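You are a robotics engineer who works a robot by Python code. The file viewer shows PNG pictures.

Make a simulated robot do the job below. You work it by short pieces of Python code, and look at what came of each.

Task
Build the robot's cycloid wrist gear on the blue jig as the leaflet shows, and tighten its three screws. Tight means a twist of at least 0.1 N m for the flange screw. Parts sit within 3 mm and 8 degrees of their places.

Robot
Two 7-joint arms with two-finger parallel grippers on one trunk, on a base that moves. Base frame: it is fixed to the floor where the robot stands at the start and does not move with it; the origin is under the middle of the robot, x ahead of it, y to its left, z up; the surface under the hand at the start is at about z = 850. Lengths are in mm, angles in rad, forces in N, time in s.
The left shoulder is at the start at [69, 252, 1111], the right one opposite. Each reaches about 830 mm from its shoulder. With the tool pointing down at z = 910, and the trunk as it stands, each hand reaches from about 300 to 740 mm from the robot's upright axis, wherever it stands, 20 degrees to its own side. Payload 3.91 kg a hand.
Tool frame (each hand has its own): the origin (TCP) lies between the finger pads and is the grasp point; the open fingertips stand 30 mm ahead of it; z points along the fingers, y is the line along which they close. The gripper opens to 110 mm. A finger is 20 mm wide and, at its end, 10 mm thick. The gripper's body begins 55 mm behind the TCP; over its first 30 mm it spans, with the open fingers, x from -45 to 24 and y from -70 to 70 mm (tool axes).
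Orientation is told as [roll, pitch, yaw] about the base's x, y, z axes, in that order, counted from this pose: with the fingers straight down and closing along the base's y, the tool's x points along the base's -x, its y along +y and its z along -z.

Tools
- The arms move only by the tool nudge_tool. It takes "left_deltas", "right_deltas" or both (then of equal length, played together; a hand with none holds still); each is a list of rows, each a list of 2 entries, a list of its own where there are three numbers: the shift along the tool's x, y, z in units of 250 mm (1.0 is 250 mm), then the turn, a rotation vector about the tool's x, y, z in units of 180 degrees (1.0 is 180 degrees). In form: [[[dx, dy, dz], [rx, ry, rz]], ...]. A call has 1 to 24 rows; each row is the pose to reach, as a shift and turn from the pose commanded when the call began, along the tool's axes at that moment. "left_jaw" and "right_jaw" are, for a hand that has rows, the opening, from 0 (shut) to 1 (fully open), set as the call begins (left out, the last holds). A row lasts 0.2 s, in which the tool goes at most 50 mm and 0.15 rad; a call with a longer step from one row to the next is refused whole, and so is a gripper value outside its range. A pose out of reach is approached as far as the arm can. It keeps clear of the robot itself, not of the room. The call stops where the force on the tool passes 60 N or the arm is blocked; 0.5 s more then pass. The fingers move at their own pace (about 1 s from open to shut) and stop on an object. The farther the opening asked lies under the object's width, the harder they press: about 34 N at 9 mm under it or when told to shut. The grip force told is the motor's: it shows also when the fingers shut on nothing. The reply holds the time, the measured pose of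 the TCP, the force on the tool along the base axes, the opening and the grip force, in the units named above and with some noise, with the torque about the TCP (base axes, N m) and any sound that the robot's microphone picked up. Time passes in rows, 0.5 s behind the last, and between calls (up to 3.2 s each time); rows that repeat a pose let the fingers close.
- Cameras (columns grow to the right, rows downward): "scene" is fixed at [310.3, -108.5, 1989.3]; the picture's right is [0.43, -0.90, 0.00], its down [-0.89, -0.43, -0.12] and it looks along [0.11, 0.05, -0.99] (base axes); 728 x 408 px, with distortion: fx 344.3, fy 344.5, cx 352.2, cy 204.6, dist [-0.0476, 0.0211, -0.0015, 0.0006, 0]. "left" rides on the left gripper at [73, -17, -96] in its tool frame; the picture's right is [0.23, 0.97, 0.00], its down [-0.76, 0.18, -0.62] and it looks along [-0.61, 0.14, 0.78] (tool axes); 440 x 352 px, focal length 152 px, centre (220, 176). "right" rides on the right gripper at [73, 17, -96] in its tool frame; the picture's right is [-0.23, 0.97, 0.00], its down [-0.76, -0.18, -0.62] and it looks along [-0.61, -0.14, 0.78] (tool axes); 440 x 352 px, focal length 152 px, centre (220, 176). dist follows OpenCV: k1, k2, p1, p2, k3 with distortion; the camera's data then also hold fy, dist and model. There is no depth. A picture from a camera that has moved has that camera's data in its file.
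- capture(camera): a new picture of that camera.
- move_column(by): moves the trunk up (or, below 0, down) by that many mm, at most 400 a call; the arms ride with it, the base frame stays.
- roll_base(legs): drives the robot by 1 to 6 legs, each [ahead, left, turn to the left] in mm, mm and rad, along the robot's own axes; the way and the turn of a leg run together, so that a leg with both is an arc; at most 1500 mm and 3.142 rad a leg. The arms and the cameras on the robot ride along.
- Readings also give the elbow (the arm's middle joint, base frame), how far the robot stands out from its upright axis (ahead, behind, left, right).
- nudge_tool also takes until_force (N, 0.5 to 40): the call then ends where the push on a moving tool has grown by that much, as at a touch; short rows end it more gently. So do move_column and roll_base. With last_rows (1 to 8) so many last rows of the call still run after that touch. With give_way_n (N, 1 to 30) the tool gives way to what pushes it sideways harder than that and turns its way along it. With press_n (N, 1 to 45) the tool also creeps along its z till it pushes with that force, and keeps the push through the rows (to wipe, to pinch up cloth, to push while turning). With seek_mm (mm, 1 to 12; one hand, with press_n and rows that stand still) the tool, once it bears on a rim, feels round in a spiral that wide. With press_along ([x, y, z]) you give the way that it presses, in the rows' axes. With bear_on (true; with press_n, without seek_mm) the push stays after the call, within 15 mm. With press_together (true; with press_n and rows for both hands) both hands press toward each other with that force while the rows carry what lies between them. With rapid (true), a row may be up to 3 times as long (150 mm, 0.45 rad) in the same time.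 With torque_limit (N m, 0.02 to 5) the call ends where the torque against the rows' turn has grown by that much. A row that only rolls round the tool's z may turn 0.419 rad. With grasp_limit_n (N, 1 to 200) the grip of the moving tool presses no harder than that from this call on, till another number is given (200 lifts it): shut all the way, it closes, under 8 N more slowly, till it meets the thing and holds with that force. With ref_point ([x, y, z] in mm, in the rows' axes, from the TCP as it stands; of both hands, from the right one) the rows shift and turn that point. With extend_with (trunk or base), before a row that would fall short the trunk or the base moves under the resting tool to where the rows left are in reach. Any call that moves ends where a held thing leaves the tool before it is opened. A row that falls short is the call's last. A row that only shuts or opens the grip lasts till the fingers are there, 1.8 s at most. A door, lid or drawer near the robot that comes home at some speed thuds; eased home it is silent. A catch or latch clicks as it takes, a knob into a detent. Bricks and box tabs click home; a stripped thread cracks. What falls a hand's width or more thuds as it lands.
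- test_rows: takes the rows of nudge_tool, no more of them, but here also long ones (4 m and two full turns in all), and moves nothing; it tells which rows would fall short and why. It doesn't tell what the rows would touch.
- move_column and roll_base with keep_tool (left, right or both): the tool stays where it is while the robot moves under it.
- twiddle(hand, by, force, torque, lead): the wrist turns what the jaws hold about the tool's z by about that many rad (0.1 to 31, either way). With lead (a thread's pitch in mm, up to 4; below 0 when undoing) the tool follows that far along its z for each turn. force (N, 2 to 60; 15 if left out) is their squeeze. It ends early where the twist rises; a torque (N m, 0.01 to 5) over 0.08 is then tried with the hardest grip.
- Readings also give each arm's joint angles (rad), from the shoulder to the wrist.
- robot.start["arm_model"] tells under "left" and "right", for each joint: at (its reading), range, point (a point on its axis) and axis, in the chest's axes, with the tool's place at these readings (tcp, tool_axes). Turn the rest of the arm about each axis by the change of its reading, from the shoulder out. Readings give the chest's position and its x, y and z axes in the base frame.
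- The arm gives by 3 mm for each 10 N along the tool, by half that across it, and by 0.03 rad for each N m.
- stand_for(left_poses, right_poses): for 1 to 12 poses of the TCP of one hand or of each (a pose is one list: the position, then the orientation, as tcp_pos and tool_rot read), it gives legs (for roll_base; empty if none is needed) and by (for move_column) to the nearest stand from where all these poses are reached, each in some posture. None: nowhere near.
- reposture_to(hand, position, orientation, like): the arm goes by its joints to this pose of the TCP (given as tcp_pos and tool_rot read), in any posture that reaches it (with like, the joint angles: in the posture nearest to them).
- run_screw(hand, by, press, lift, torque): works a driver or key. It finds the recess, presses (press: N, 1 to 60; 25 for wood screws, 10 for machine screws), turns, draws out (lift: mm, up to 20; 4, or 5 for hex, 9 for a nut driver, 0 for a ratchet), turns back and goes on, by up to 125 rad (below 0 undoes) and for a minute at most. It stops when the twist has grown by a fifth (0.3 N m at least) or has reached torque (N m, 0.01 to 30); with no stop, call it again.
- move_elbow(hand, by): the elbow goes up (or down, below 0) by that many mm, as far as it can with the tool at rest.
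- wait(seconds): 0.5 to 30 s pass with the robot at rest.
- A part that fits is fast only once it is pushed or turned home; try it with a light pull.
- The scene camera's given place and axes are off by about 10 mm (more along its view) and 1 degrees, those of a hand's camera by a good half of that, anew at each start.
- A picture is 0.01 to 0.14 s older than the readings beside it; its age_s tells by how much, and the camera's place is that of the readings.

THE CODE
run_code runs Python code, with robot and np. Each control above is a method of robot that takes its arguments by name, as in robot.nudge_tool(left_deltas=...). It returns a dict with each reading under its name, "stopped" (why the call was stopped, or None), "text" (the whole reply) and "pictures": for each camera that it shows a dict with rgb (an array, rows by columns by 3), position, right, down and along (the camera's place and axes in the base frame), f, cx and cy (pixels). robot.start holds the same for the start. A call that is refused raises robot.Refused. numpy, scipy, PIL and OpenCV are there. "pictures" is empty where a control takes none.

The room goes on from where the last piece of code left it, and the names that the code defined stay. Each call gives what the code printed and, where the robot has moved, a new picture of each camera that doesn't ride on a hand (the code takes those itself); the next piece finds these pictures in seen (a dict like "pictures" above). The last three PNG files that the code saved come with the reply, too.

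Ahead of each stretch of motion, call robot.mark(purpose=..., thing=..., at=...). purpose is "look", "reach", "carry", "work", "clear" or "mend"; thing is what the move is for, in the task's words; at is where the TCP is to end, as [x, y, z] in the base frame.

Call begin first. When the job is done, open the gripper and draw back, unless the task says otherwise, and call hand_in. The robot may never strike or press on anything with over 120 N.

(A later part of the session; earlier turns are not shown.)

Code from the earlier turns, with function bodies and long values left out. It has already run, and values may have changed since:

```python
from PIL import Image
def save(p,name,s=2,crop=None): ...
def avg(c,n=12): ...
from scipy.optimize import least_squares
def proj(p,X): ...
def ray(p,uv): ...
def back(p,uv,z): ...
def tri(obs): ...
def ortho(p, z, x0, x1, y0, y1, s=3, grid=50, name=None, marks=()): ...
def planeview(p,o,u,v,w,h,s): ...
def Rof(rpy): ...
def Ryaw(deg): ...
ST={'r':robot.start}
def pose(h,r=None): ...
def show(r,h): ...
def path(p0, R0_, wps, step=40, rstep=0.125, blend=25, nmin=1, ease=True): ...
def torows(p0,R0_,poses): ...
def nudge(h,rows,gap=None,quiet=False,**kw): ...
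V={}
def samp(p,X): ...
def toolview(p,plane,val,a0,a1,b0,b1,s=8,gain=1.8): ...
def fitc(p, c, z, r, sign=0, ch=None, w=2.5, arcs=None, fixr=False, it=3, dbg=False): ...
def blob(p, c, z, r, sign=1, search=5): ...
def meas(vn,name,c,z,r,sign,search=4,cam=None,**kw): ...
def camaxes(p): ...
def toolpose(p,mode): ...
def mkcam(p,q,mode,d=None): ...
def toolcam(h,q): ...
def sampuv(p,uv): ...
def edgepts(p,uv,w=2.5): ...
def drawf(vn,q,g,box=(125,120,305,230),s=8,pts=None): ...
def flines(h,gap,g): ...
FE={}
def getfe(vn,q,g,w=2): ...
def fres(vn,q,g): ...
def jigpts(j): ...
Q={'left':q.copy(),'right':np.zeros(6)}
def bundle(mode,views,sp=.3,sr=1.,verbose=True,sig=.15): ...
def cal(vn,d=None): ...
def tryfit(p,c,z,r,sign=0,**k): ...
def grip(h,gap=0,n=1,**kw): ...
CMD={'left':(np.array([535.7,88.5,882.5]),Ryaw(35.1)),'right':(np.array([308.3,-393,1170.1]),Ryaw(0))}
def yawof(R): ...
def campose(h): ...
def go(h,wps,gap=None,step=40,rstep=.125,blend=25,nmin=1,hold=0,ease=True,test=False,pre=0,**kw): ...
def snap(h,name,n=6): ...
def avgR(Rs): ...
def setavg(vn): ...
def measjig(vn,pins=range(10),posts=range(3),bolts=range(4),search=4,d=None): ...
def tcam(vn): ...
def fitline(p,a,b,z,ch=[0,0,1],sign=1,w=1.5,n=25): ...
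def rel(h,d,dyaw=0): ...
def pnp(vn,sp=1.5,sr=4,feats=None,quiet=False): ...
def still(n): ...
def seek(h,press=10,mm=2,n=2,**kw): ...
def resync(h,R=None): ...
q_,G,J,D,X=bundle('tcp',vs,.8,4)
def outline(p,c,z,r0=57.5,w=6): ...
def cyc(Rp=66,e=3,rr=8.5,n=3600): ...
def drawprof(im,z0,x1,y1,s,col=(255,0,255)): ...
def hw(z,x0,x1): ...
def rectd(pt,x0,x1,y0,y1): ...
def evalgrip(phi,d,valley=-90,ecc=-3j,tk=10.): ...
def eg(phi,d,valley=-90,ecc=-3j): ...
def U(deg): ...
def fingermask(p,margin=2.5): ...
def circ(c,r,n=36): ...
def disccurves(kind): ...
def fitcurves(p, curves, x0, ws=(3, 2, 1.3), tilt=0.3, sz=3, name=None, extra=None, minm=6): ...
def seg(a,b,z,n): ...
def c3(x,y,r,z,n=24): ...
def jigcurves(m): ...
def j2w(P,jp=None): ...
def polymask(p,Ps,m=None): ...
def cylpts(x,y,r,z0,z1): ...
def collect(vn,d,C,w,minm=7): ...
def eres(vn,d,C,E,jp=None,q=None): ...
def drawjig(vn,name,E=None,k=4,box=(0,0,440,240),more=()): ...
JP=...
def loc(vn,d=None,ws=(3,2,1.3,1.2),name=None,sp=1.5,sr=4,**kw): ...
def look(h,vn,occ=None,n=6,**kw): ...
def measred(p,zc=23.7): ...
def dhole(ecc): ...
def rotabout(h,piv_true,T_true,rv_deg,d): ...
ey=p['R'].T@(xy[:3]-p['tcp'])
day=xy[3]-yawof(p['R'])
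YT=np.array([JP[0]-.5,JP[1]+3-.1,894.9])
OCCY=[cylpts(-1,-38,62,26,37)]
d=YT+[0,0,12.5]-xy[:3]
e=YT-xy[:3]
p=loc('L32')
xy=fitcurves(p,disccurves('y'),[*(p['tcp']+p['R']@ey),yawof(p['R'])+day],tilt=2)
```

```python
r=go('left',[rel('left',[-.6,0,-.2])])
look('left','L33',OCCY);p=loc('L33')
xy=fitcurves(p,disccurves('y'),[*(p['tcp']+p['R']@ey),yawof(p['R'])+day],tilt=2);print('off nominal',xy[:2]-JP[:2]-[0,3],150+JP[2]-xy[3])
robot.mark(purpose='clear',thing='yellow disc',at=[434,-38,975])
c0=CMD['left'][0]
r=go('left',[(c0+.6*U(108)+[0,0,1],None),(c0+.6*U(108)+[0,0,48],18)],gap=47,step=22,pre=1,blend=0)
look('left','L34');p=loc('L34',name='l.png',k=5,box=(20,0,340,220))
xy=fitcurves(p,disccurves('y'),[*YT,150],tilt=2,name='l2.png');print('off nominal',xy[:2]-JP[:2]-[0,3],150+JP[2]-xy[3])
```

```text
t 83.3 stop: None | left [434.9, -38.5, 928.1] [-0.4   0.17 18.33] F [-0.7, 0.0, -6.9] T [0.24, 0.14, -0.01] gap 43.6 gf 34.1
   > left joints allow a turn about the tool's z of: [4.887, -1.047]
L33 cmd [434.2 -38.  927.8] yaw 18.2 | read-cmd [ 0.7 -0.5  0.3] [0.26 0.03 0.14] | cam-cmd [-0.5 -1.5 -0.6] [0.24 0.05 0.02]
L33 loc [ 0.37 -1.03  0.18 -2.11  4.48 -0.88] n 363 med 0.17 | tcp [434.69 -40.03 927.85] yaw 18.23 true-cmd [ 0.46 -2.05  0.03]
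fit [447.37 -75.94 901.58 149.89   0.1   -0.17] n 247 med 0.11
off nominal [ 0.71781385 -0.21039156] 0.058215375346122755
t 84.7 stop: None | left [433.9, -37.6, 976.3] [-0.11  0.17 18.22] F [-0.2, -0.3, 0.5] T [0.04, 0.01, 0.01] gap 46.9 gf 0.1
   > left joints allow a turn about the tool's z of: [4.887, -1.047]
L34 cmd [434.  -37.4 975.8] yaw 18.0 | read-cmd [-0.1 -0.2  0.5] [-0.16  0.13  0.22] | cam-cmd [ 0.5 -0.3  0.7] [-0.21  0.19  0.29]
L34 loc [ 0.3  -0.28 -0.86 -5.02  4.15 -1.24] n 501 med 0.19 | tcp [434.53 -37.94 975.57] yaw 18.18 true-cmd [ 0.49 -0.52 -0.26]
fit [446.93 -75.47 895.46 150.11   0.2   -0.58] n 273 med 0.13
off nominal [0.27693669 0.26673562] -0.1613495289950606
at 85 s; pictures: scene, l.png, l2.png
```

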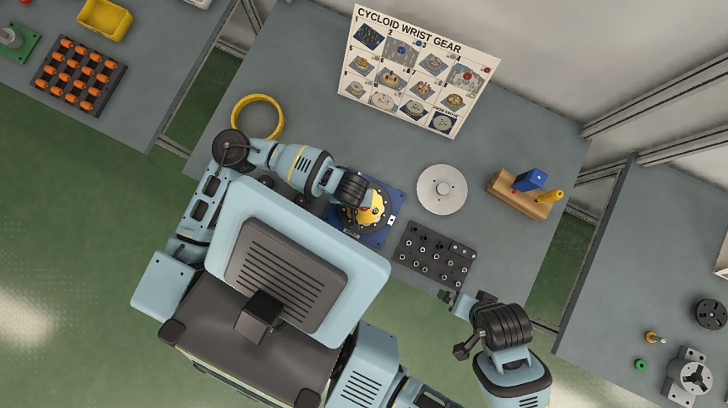

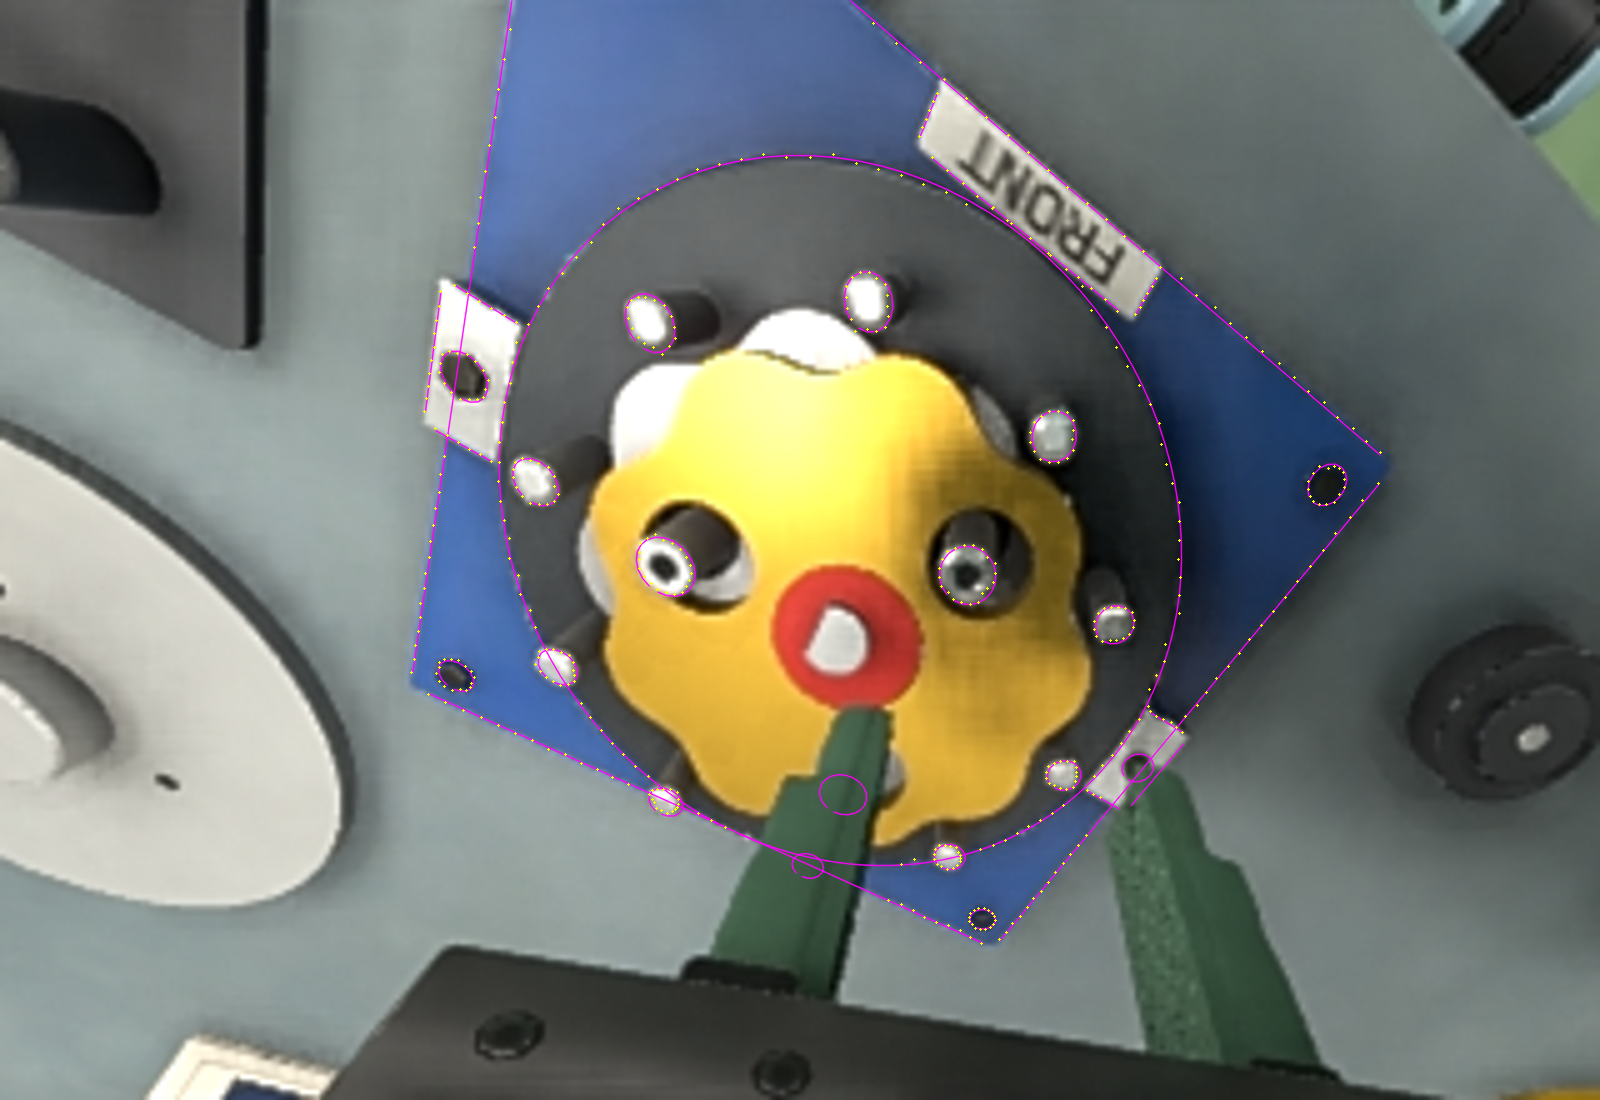

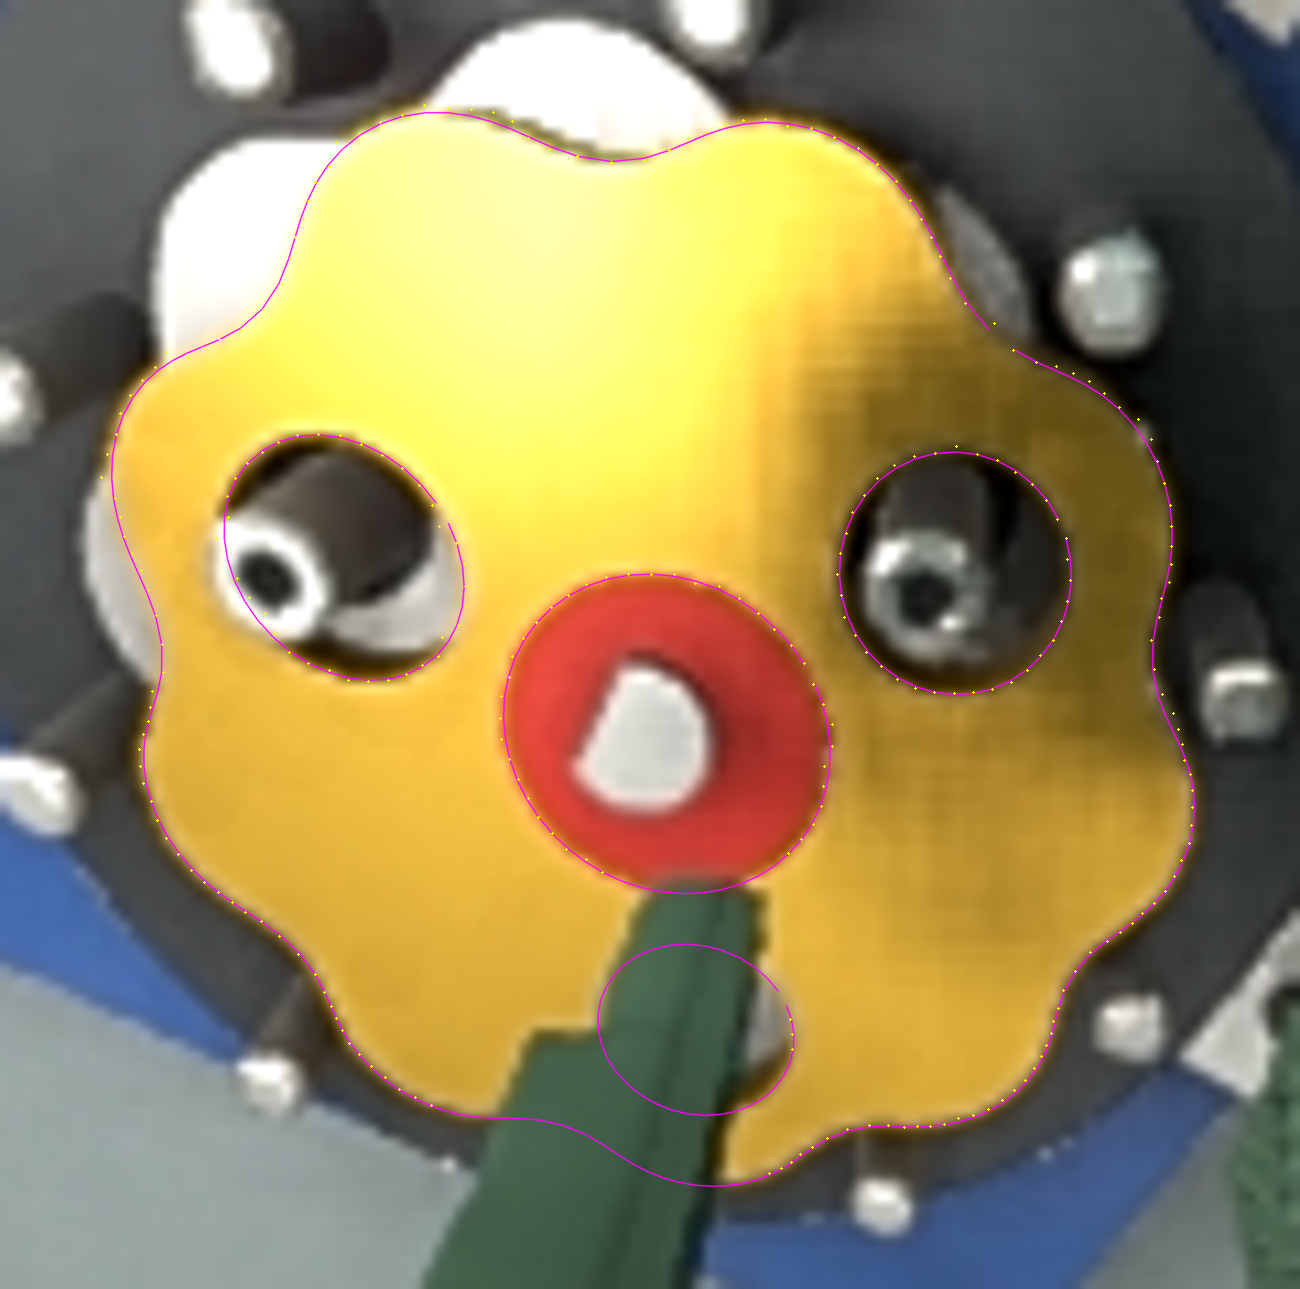

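```python
D['L0']=np.array([-.4,.2,.5,-4,5,-1.]);V['L0']['cmd']=(V['L0']['tcp'],V['L0']['R']);loc('L0')
ortho(cal('L13',D['L13']),884,325,490,-420,-210,7,grid=10,name='l.png');ortho(cal('L5',D['L5']),884,325,490,-480,-210,6,grid=10,name='l2.png');ortho(cal('L0',D['L0']),884,325,490,-480,-210,6,grid=10,name='l3.png');
```

```text
L0 loc [ 0.18 -0.44  0.02 -2.46  6.89 -1.2 ] n 645 med 0.26 | tcp [ 431.01  -29.04 1170.58] yaw -0.11 true-cmd [ 0.18 -0.44  0.02]
at 85 s; pictures: l.png, l2.png, l3.png
```

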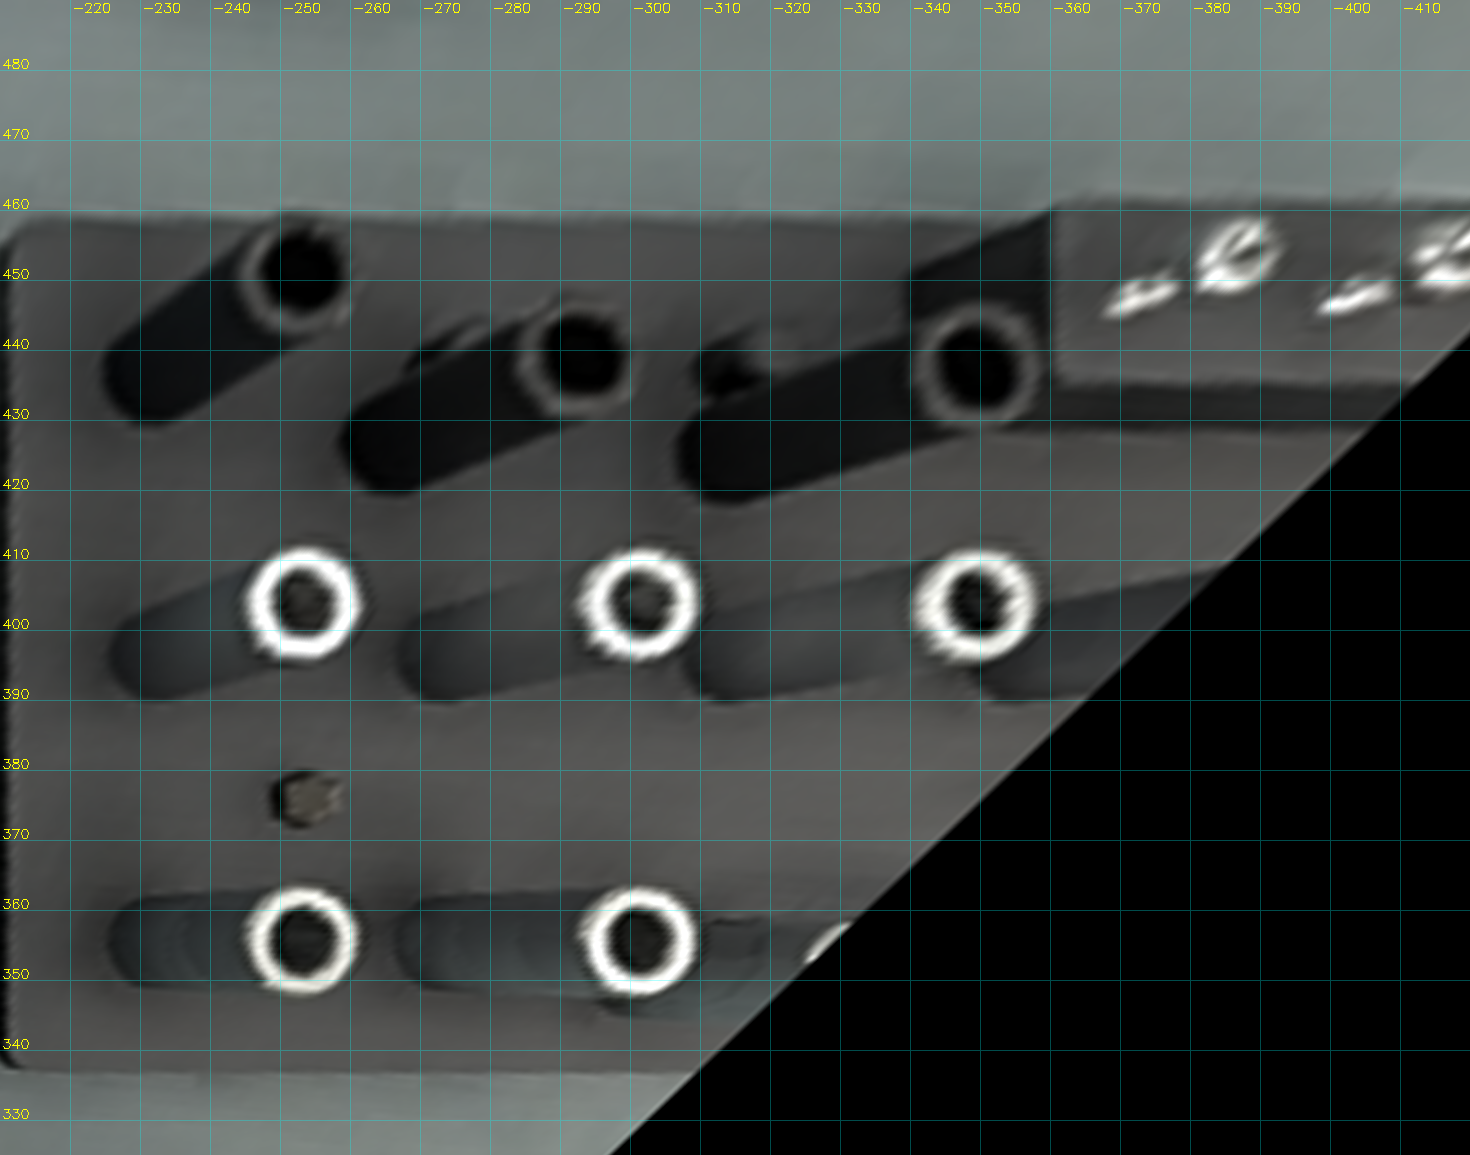

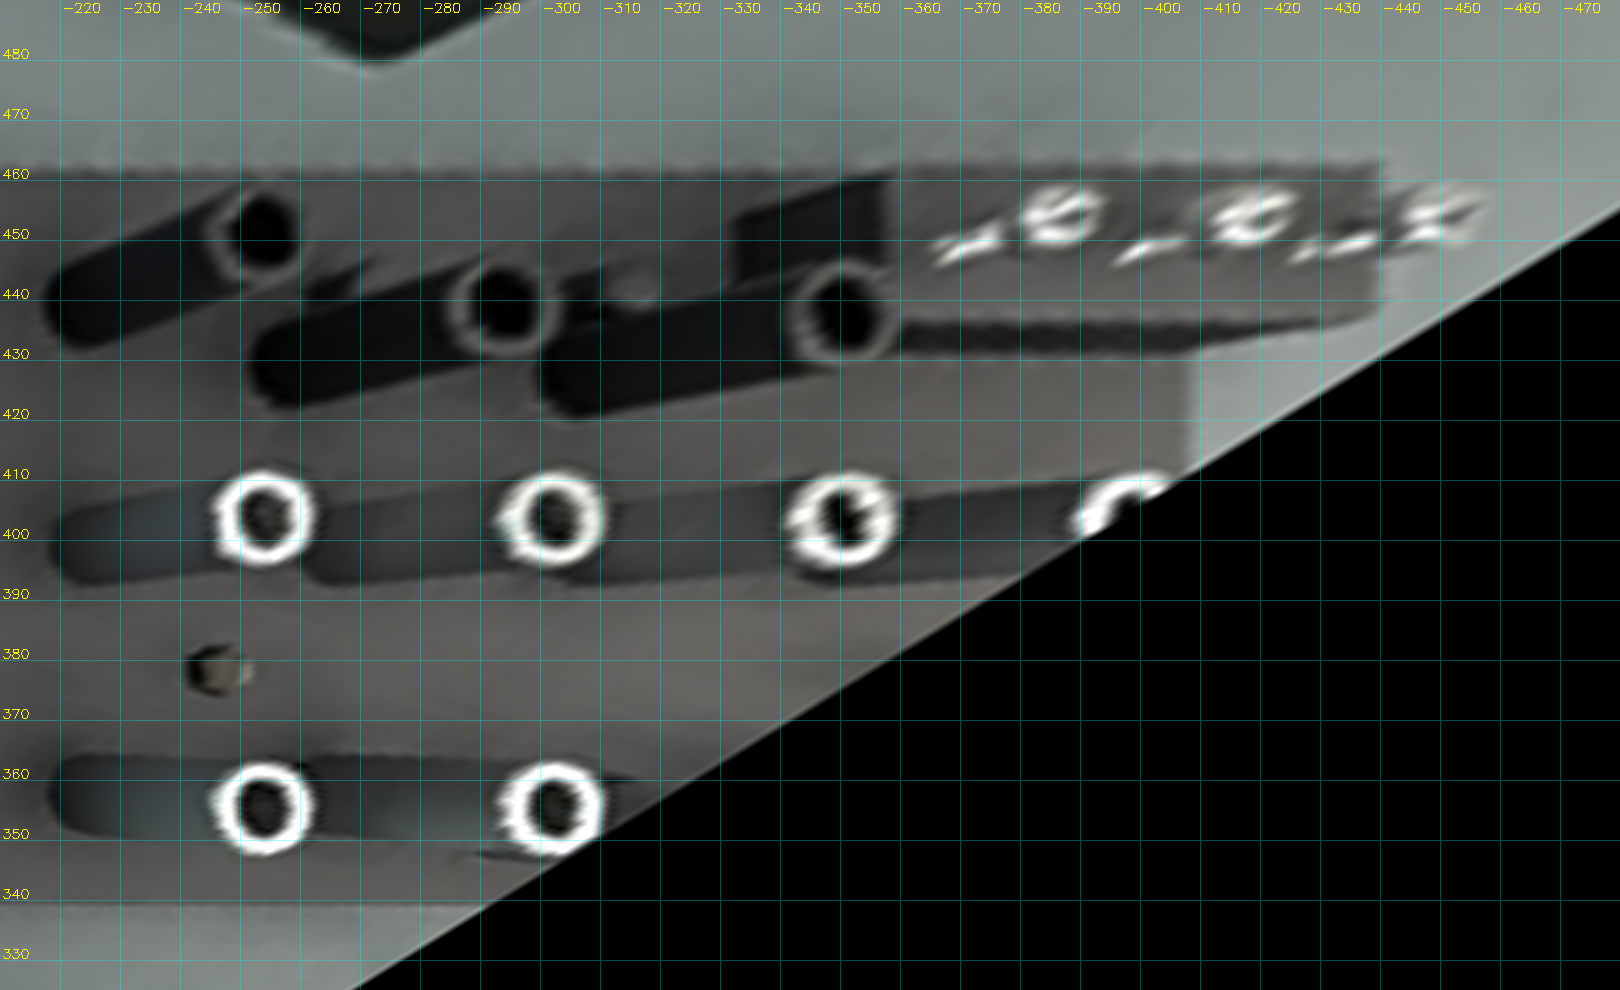

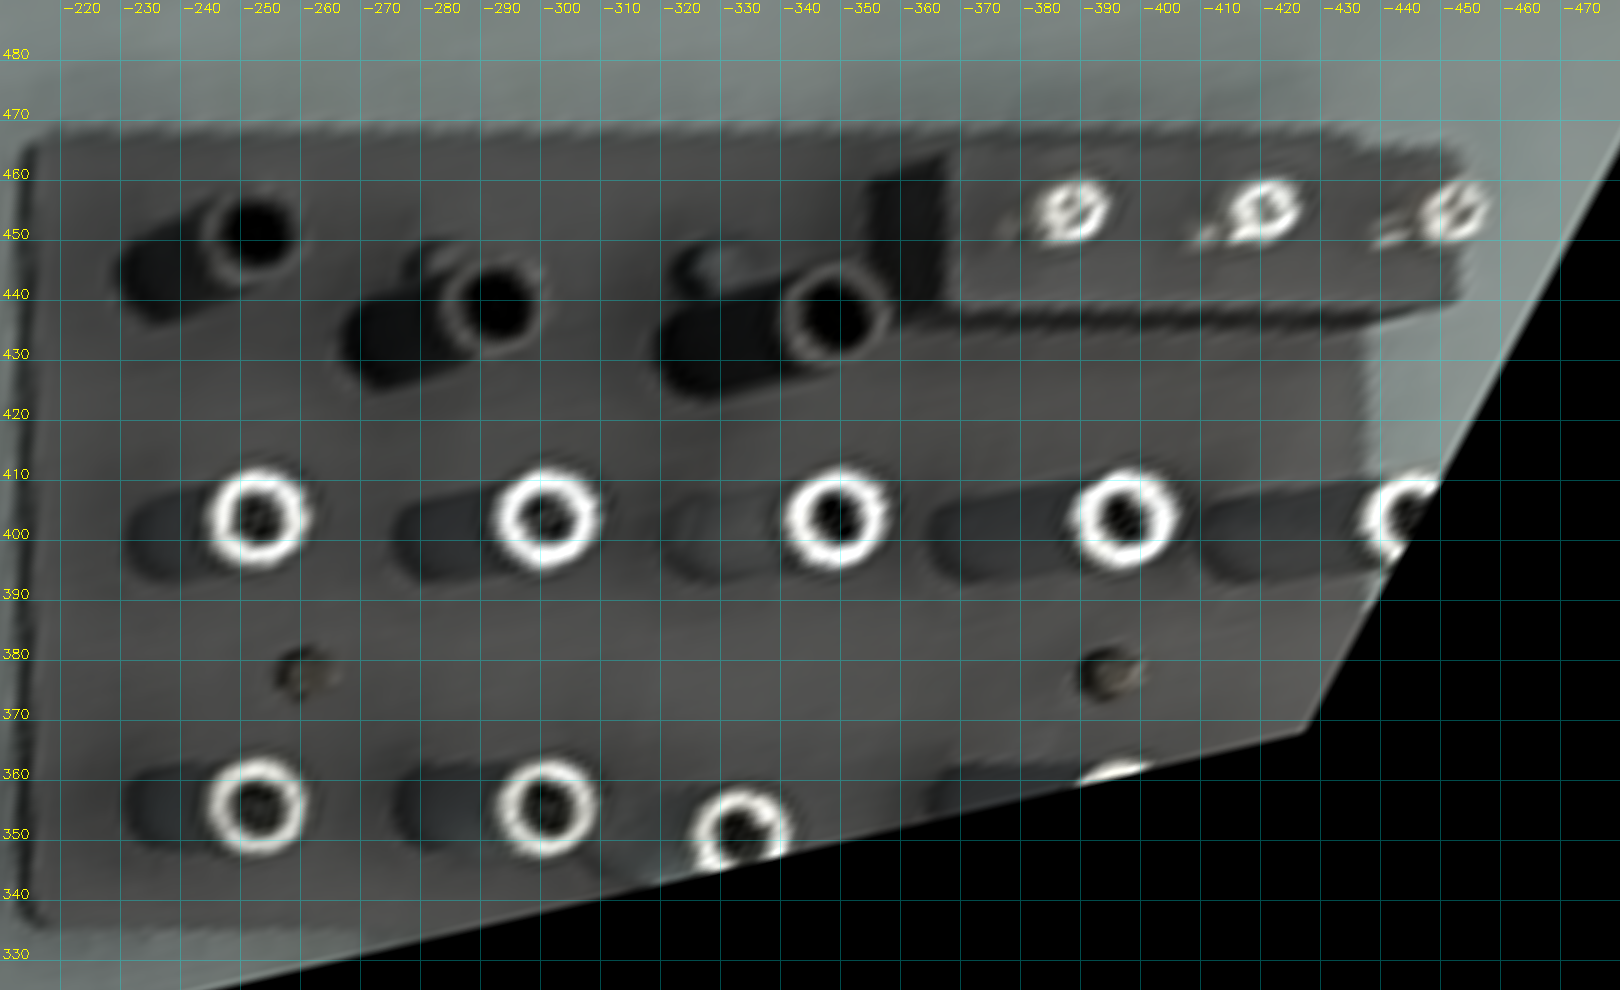

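```python
V['R0']['cmd']=(V['R0']['tcp'],V['R0']['R']);print(V['R0']['tcp'],V['R0']['rtcp'],V['R0']['ctcp'])
Gt=np.array([9.5,30,10.0,14.7])
Image.fromarray(drawf('R0',np.zeros(6),Gt,(100,110,340,230),6)).save('l.png')
D['R0']=np.zeros(6);drawjig('R0','l2.png',None,6,(180,40,440,200))
```

```text
[ 309.35928015 -393.0194423  1170.10165617] [ 308.8 -391.  1170.6] [ 309.91856029 -395.0388846  1169.60331234]
at 85 s; pictures: l.png, l2.png
```

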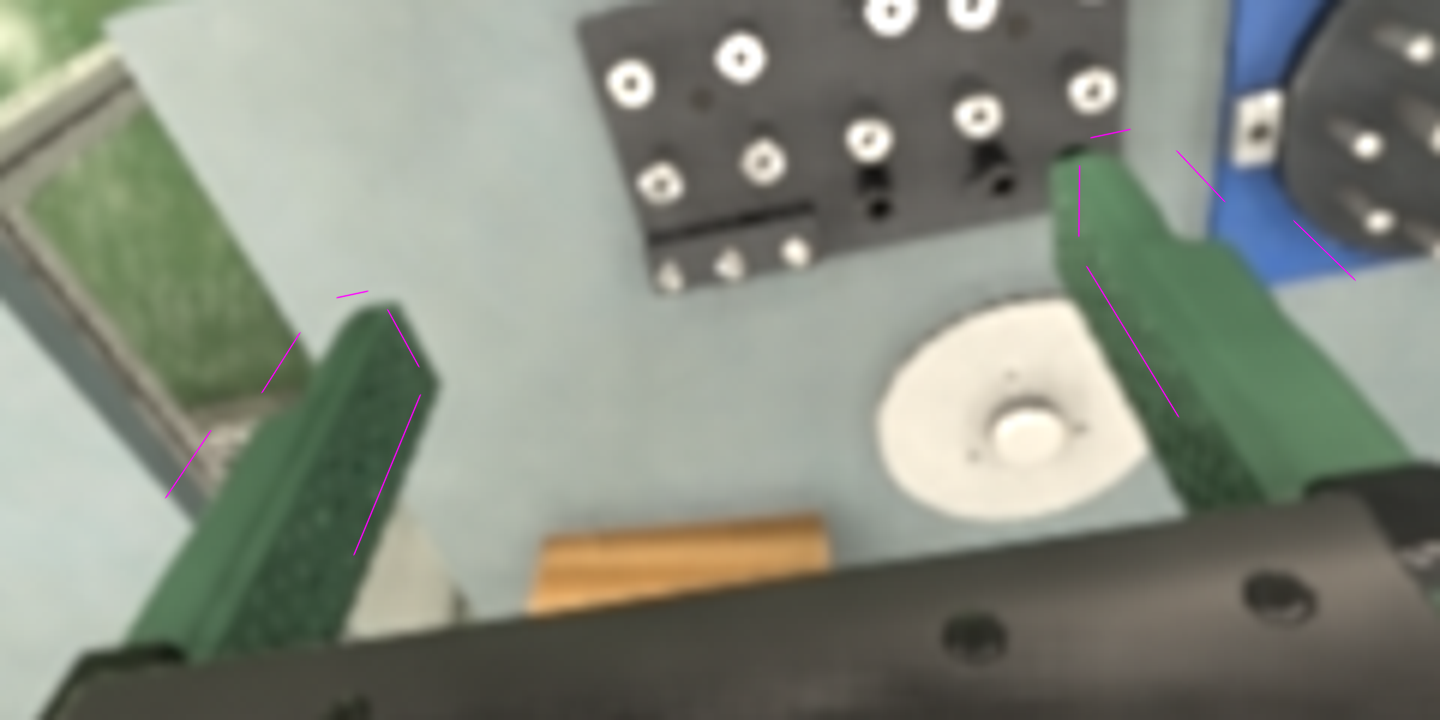

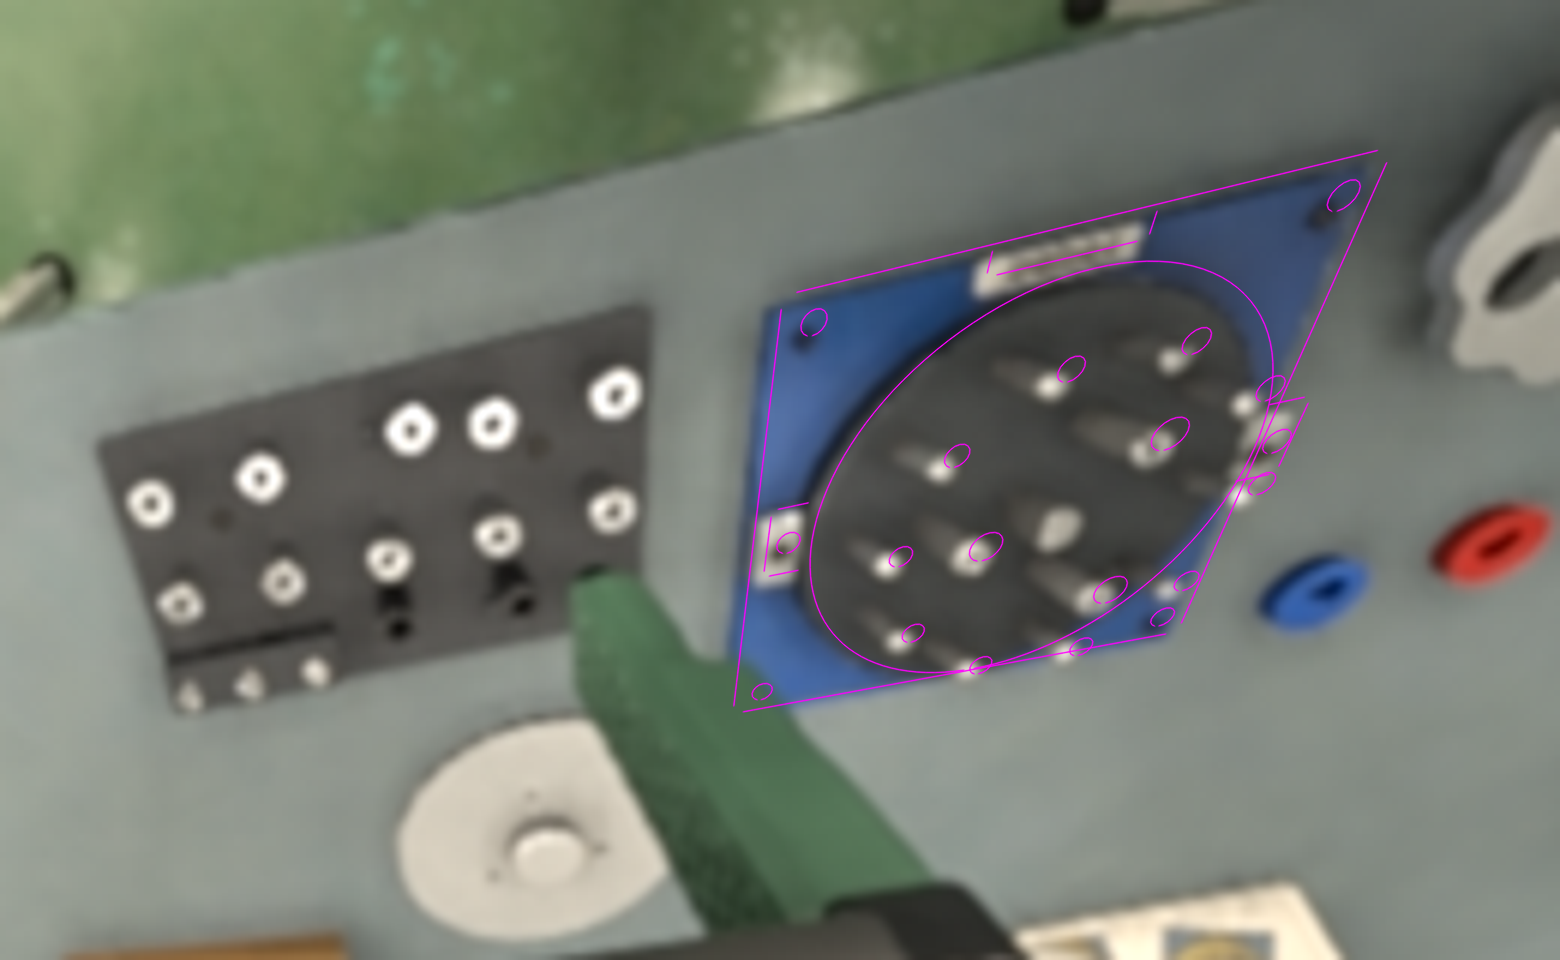

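```python
def fitfingers(vs_,q,g,ws=(4,3,2,2),drop=()):
    for w in ws:
        for v in vs_:
            getfe(v,q,g,w)
            for k in list(FE[v]):
                if (v,k) in drop:FE[v].pop(k)
        s=least_squares(lambda x:np.concatenate([fres(v,x,g)/.4 for v in vs_]+[x[:3]/6,x[3:6]/7]),q,loss='soft_l1');q=s.x
    print(q.round(2),np.median(abs(s.fun))*.4);return q
qr=fitfingers(['R0'],np.array([5,1,-6,0,0,0.]),Gt);Q['right']=qr
Image.fromarray(drawf('R0',qr,Gt,(100,110,340,230),6,np.vstack(list(FE['R0'].values())))).save('l.png')
p=loc('R0',ws=(4,3,2,1.5),sp=4,sr=10,name='l2.png',k=6,box=(180,40,440,200))
ortho(p,884,325,490,-480,-210,6,grid=10,name='l3.png');
```

```text
[  9.35   3.83  -5.5   11.42 -18.09   2.45] 0.2659320745517579
R0 loc [ 0.51  1.54  0.91  0.51 15.51  2.68] n 562 med 0.24 | tcp [ 309.87 -391.48 1171.01] yaw 0.18 true-cmd [0.51 1.54 0.91]
at 85 s; pictures: l.png, l2.png, l3.png
```

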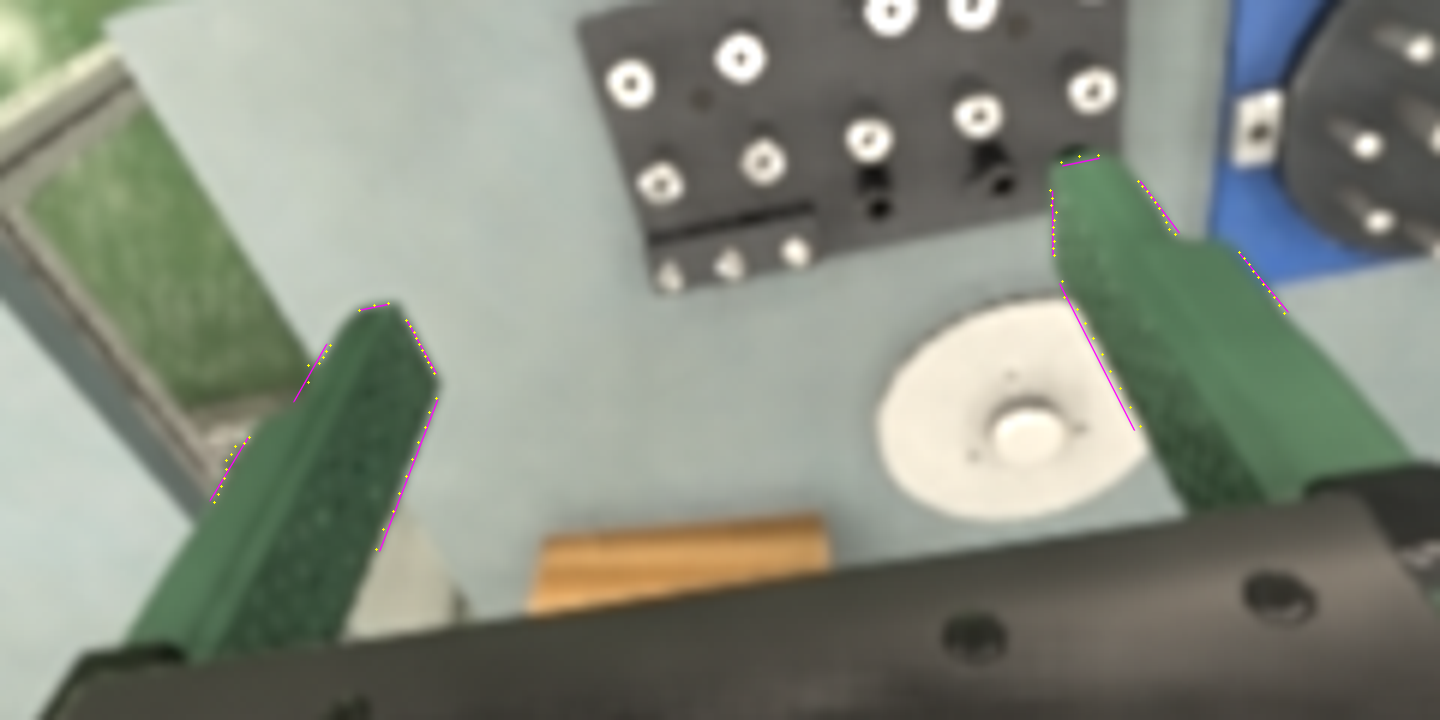

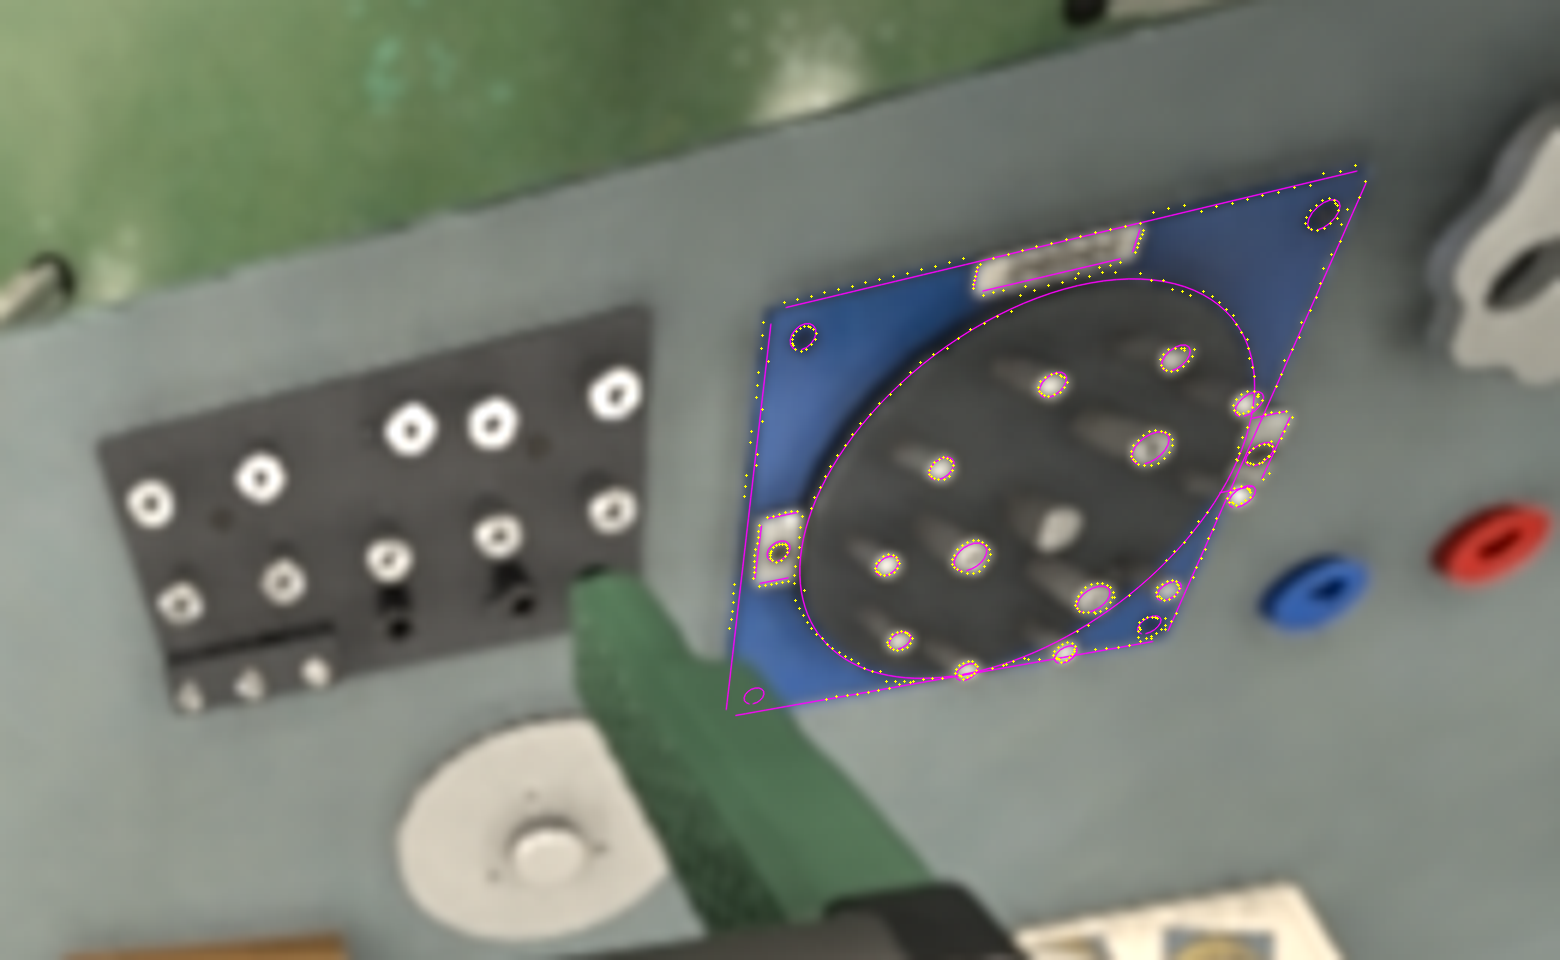

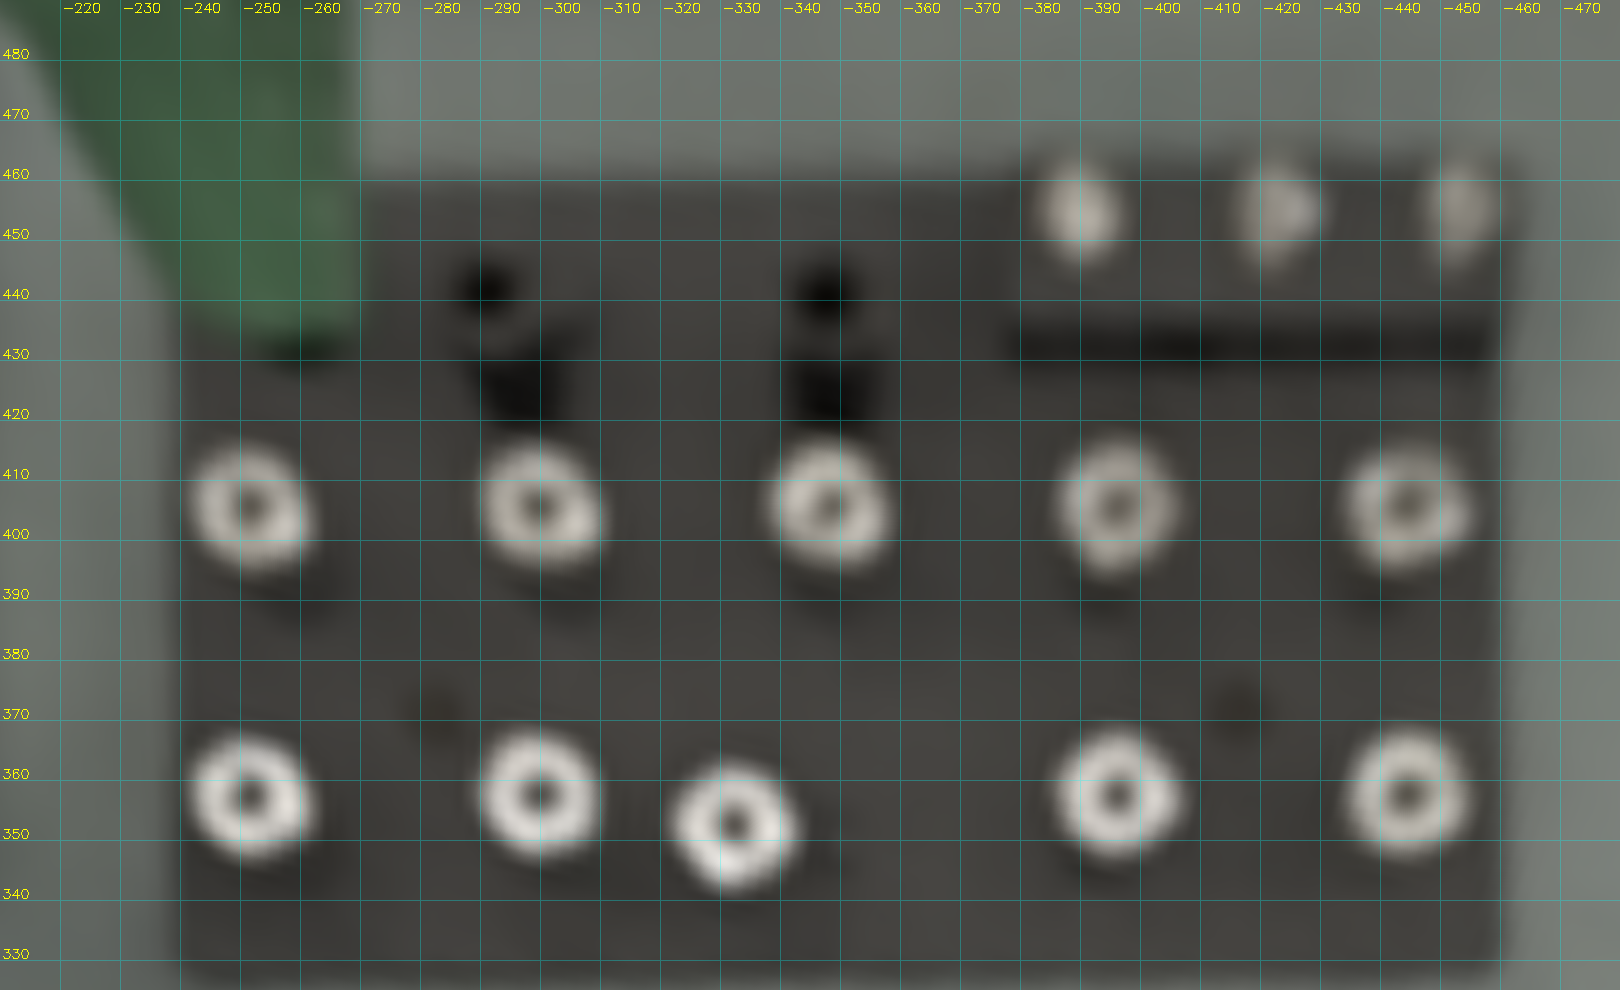

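```python
def go2(wl,wr,gl=None,gr=None,step=40,rstep=.125,blend=40,test=False,**kw):
    A=path(*CMD['left'],wl,step,rstep,blend);B=path(*CMD['right'],wr,step,rstep,blend);n=max(len(A),len(B))
    A=path(*CMD['left'],wl,step,rstep,blend,nmin=n);B=path(*CMD['right'],wr,step,rstep,blend,nmin=n)
    a=dict(left_deltas=torows(*CMD['left'],A),right_deltas=torows(*CMD['right'],B))
    if test:return robot.test_rows(**a)['text']
    if gl is not None:a['left_jaw']=gl/110
    if gr is not None:a['right_jaw']=gr/110
    r=robot.nudge_tool(**a,**kw);ST['r']=r;show(r,'left');show(r,'right');CMD['left']=A[-1];CMD['right']=B[-1]
    if r['stopped']:resync('left');resync('right')
    return r
CMD['right']=(V['R0']['tcp'].copy(),V['R0']['R'].copy())
print(go('right',[([440,-260,990],0),([451,-252,902],0),([446,-116,950],0),([446,-13,930],0),([510,-58,930],0),([384,-58,930],0),([446,-145,930],55)],step=200,rstep=1,test=True))
robot.mark(purpose='reach',thing='first bush',at=[451,-252.5,902])
r=go2([([470,100,1000],10),([520,290,1000],0)],[([425,-272,985],0)],gl=40,gr=50)
look('right','R1');look('left','L35');save(V['R1'],'r.png',3.5);save(V['L35'],'l.png',3.5)
```

```text
right hand would fall short: row 4, 5, 6, 7 (row 4: the arm would meet the other arm; short by 104.0 mm and 0.0 rad; another posture of the arm reaches the last pose; with extend_with the robot looks for a place from which the rows are in reach)
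t 87.1 stop: None | left [515.8, 286.7, 1003.0] [0.   0.11 0.29] F [0.7, 0.7, 0.5] T [-0.01, -0.01, 0.02] gap 40.1 gf 0.0
   > left joints allow a turn about the tool's z of: [3.84, -2.094]
   > right joints allow a turn about the tool's z of: [5.411, -0.873]
t 87.1 stop: None | right [423.3, -270.3, 983.1] [-0.06  0.06 -0.11] F [0.5, 0.2, -1.2] T [0.04, -0.02, 0.03] gap 50.2 gf 0.1
   > left joints allow a turn about the tool's z of: [3.84, -2.094]
   > right joints allow a turn about the tool's z of: [5.411, -0.873]
R1 cmd [ 425. -272.  985.] yaw 0.0 | read-cmd [-1.7  1.7 -1.9] [-0.06  0.06 -0.11] | cam-cmd [ 0.3 -0.1 -1.1] [-0.03  0.08  0.  ]
L35 cmd [ 520.  290. 1000.] yaw 0.0 | read-cmd [-4.2 -3.3  3. ] [-0.    0.11  0.29] | cam-cmd [-3.6 -1.8  2.4] [-0.11  0.15  0.17]
at 87 s; pictures: scene, r.png, l.png
```

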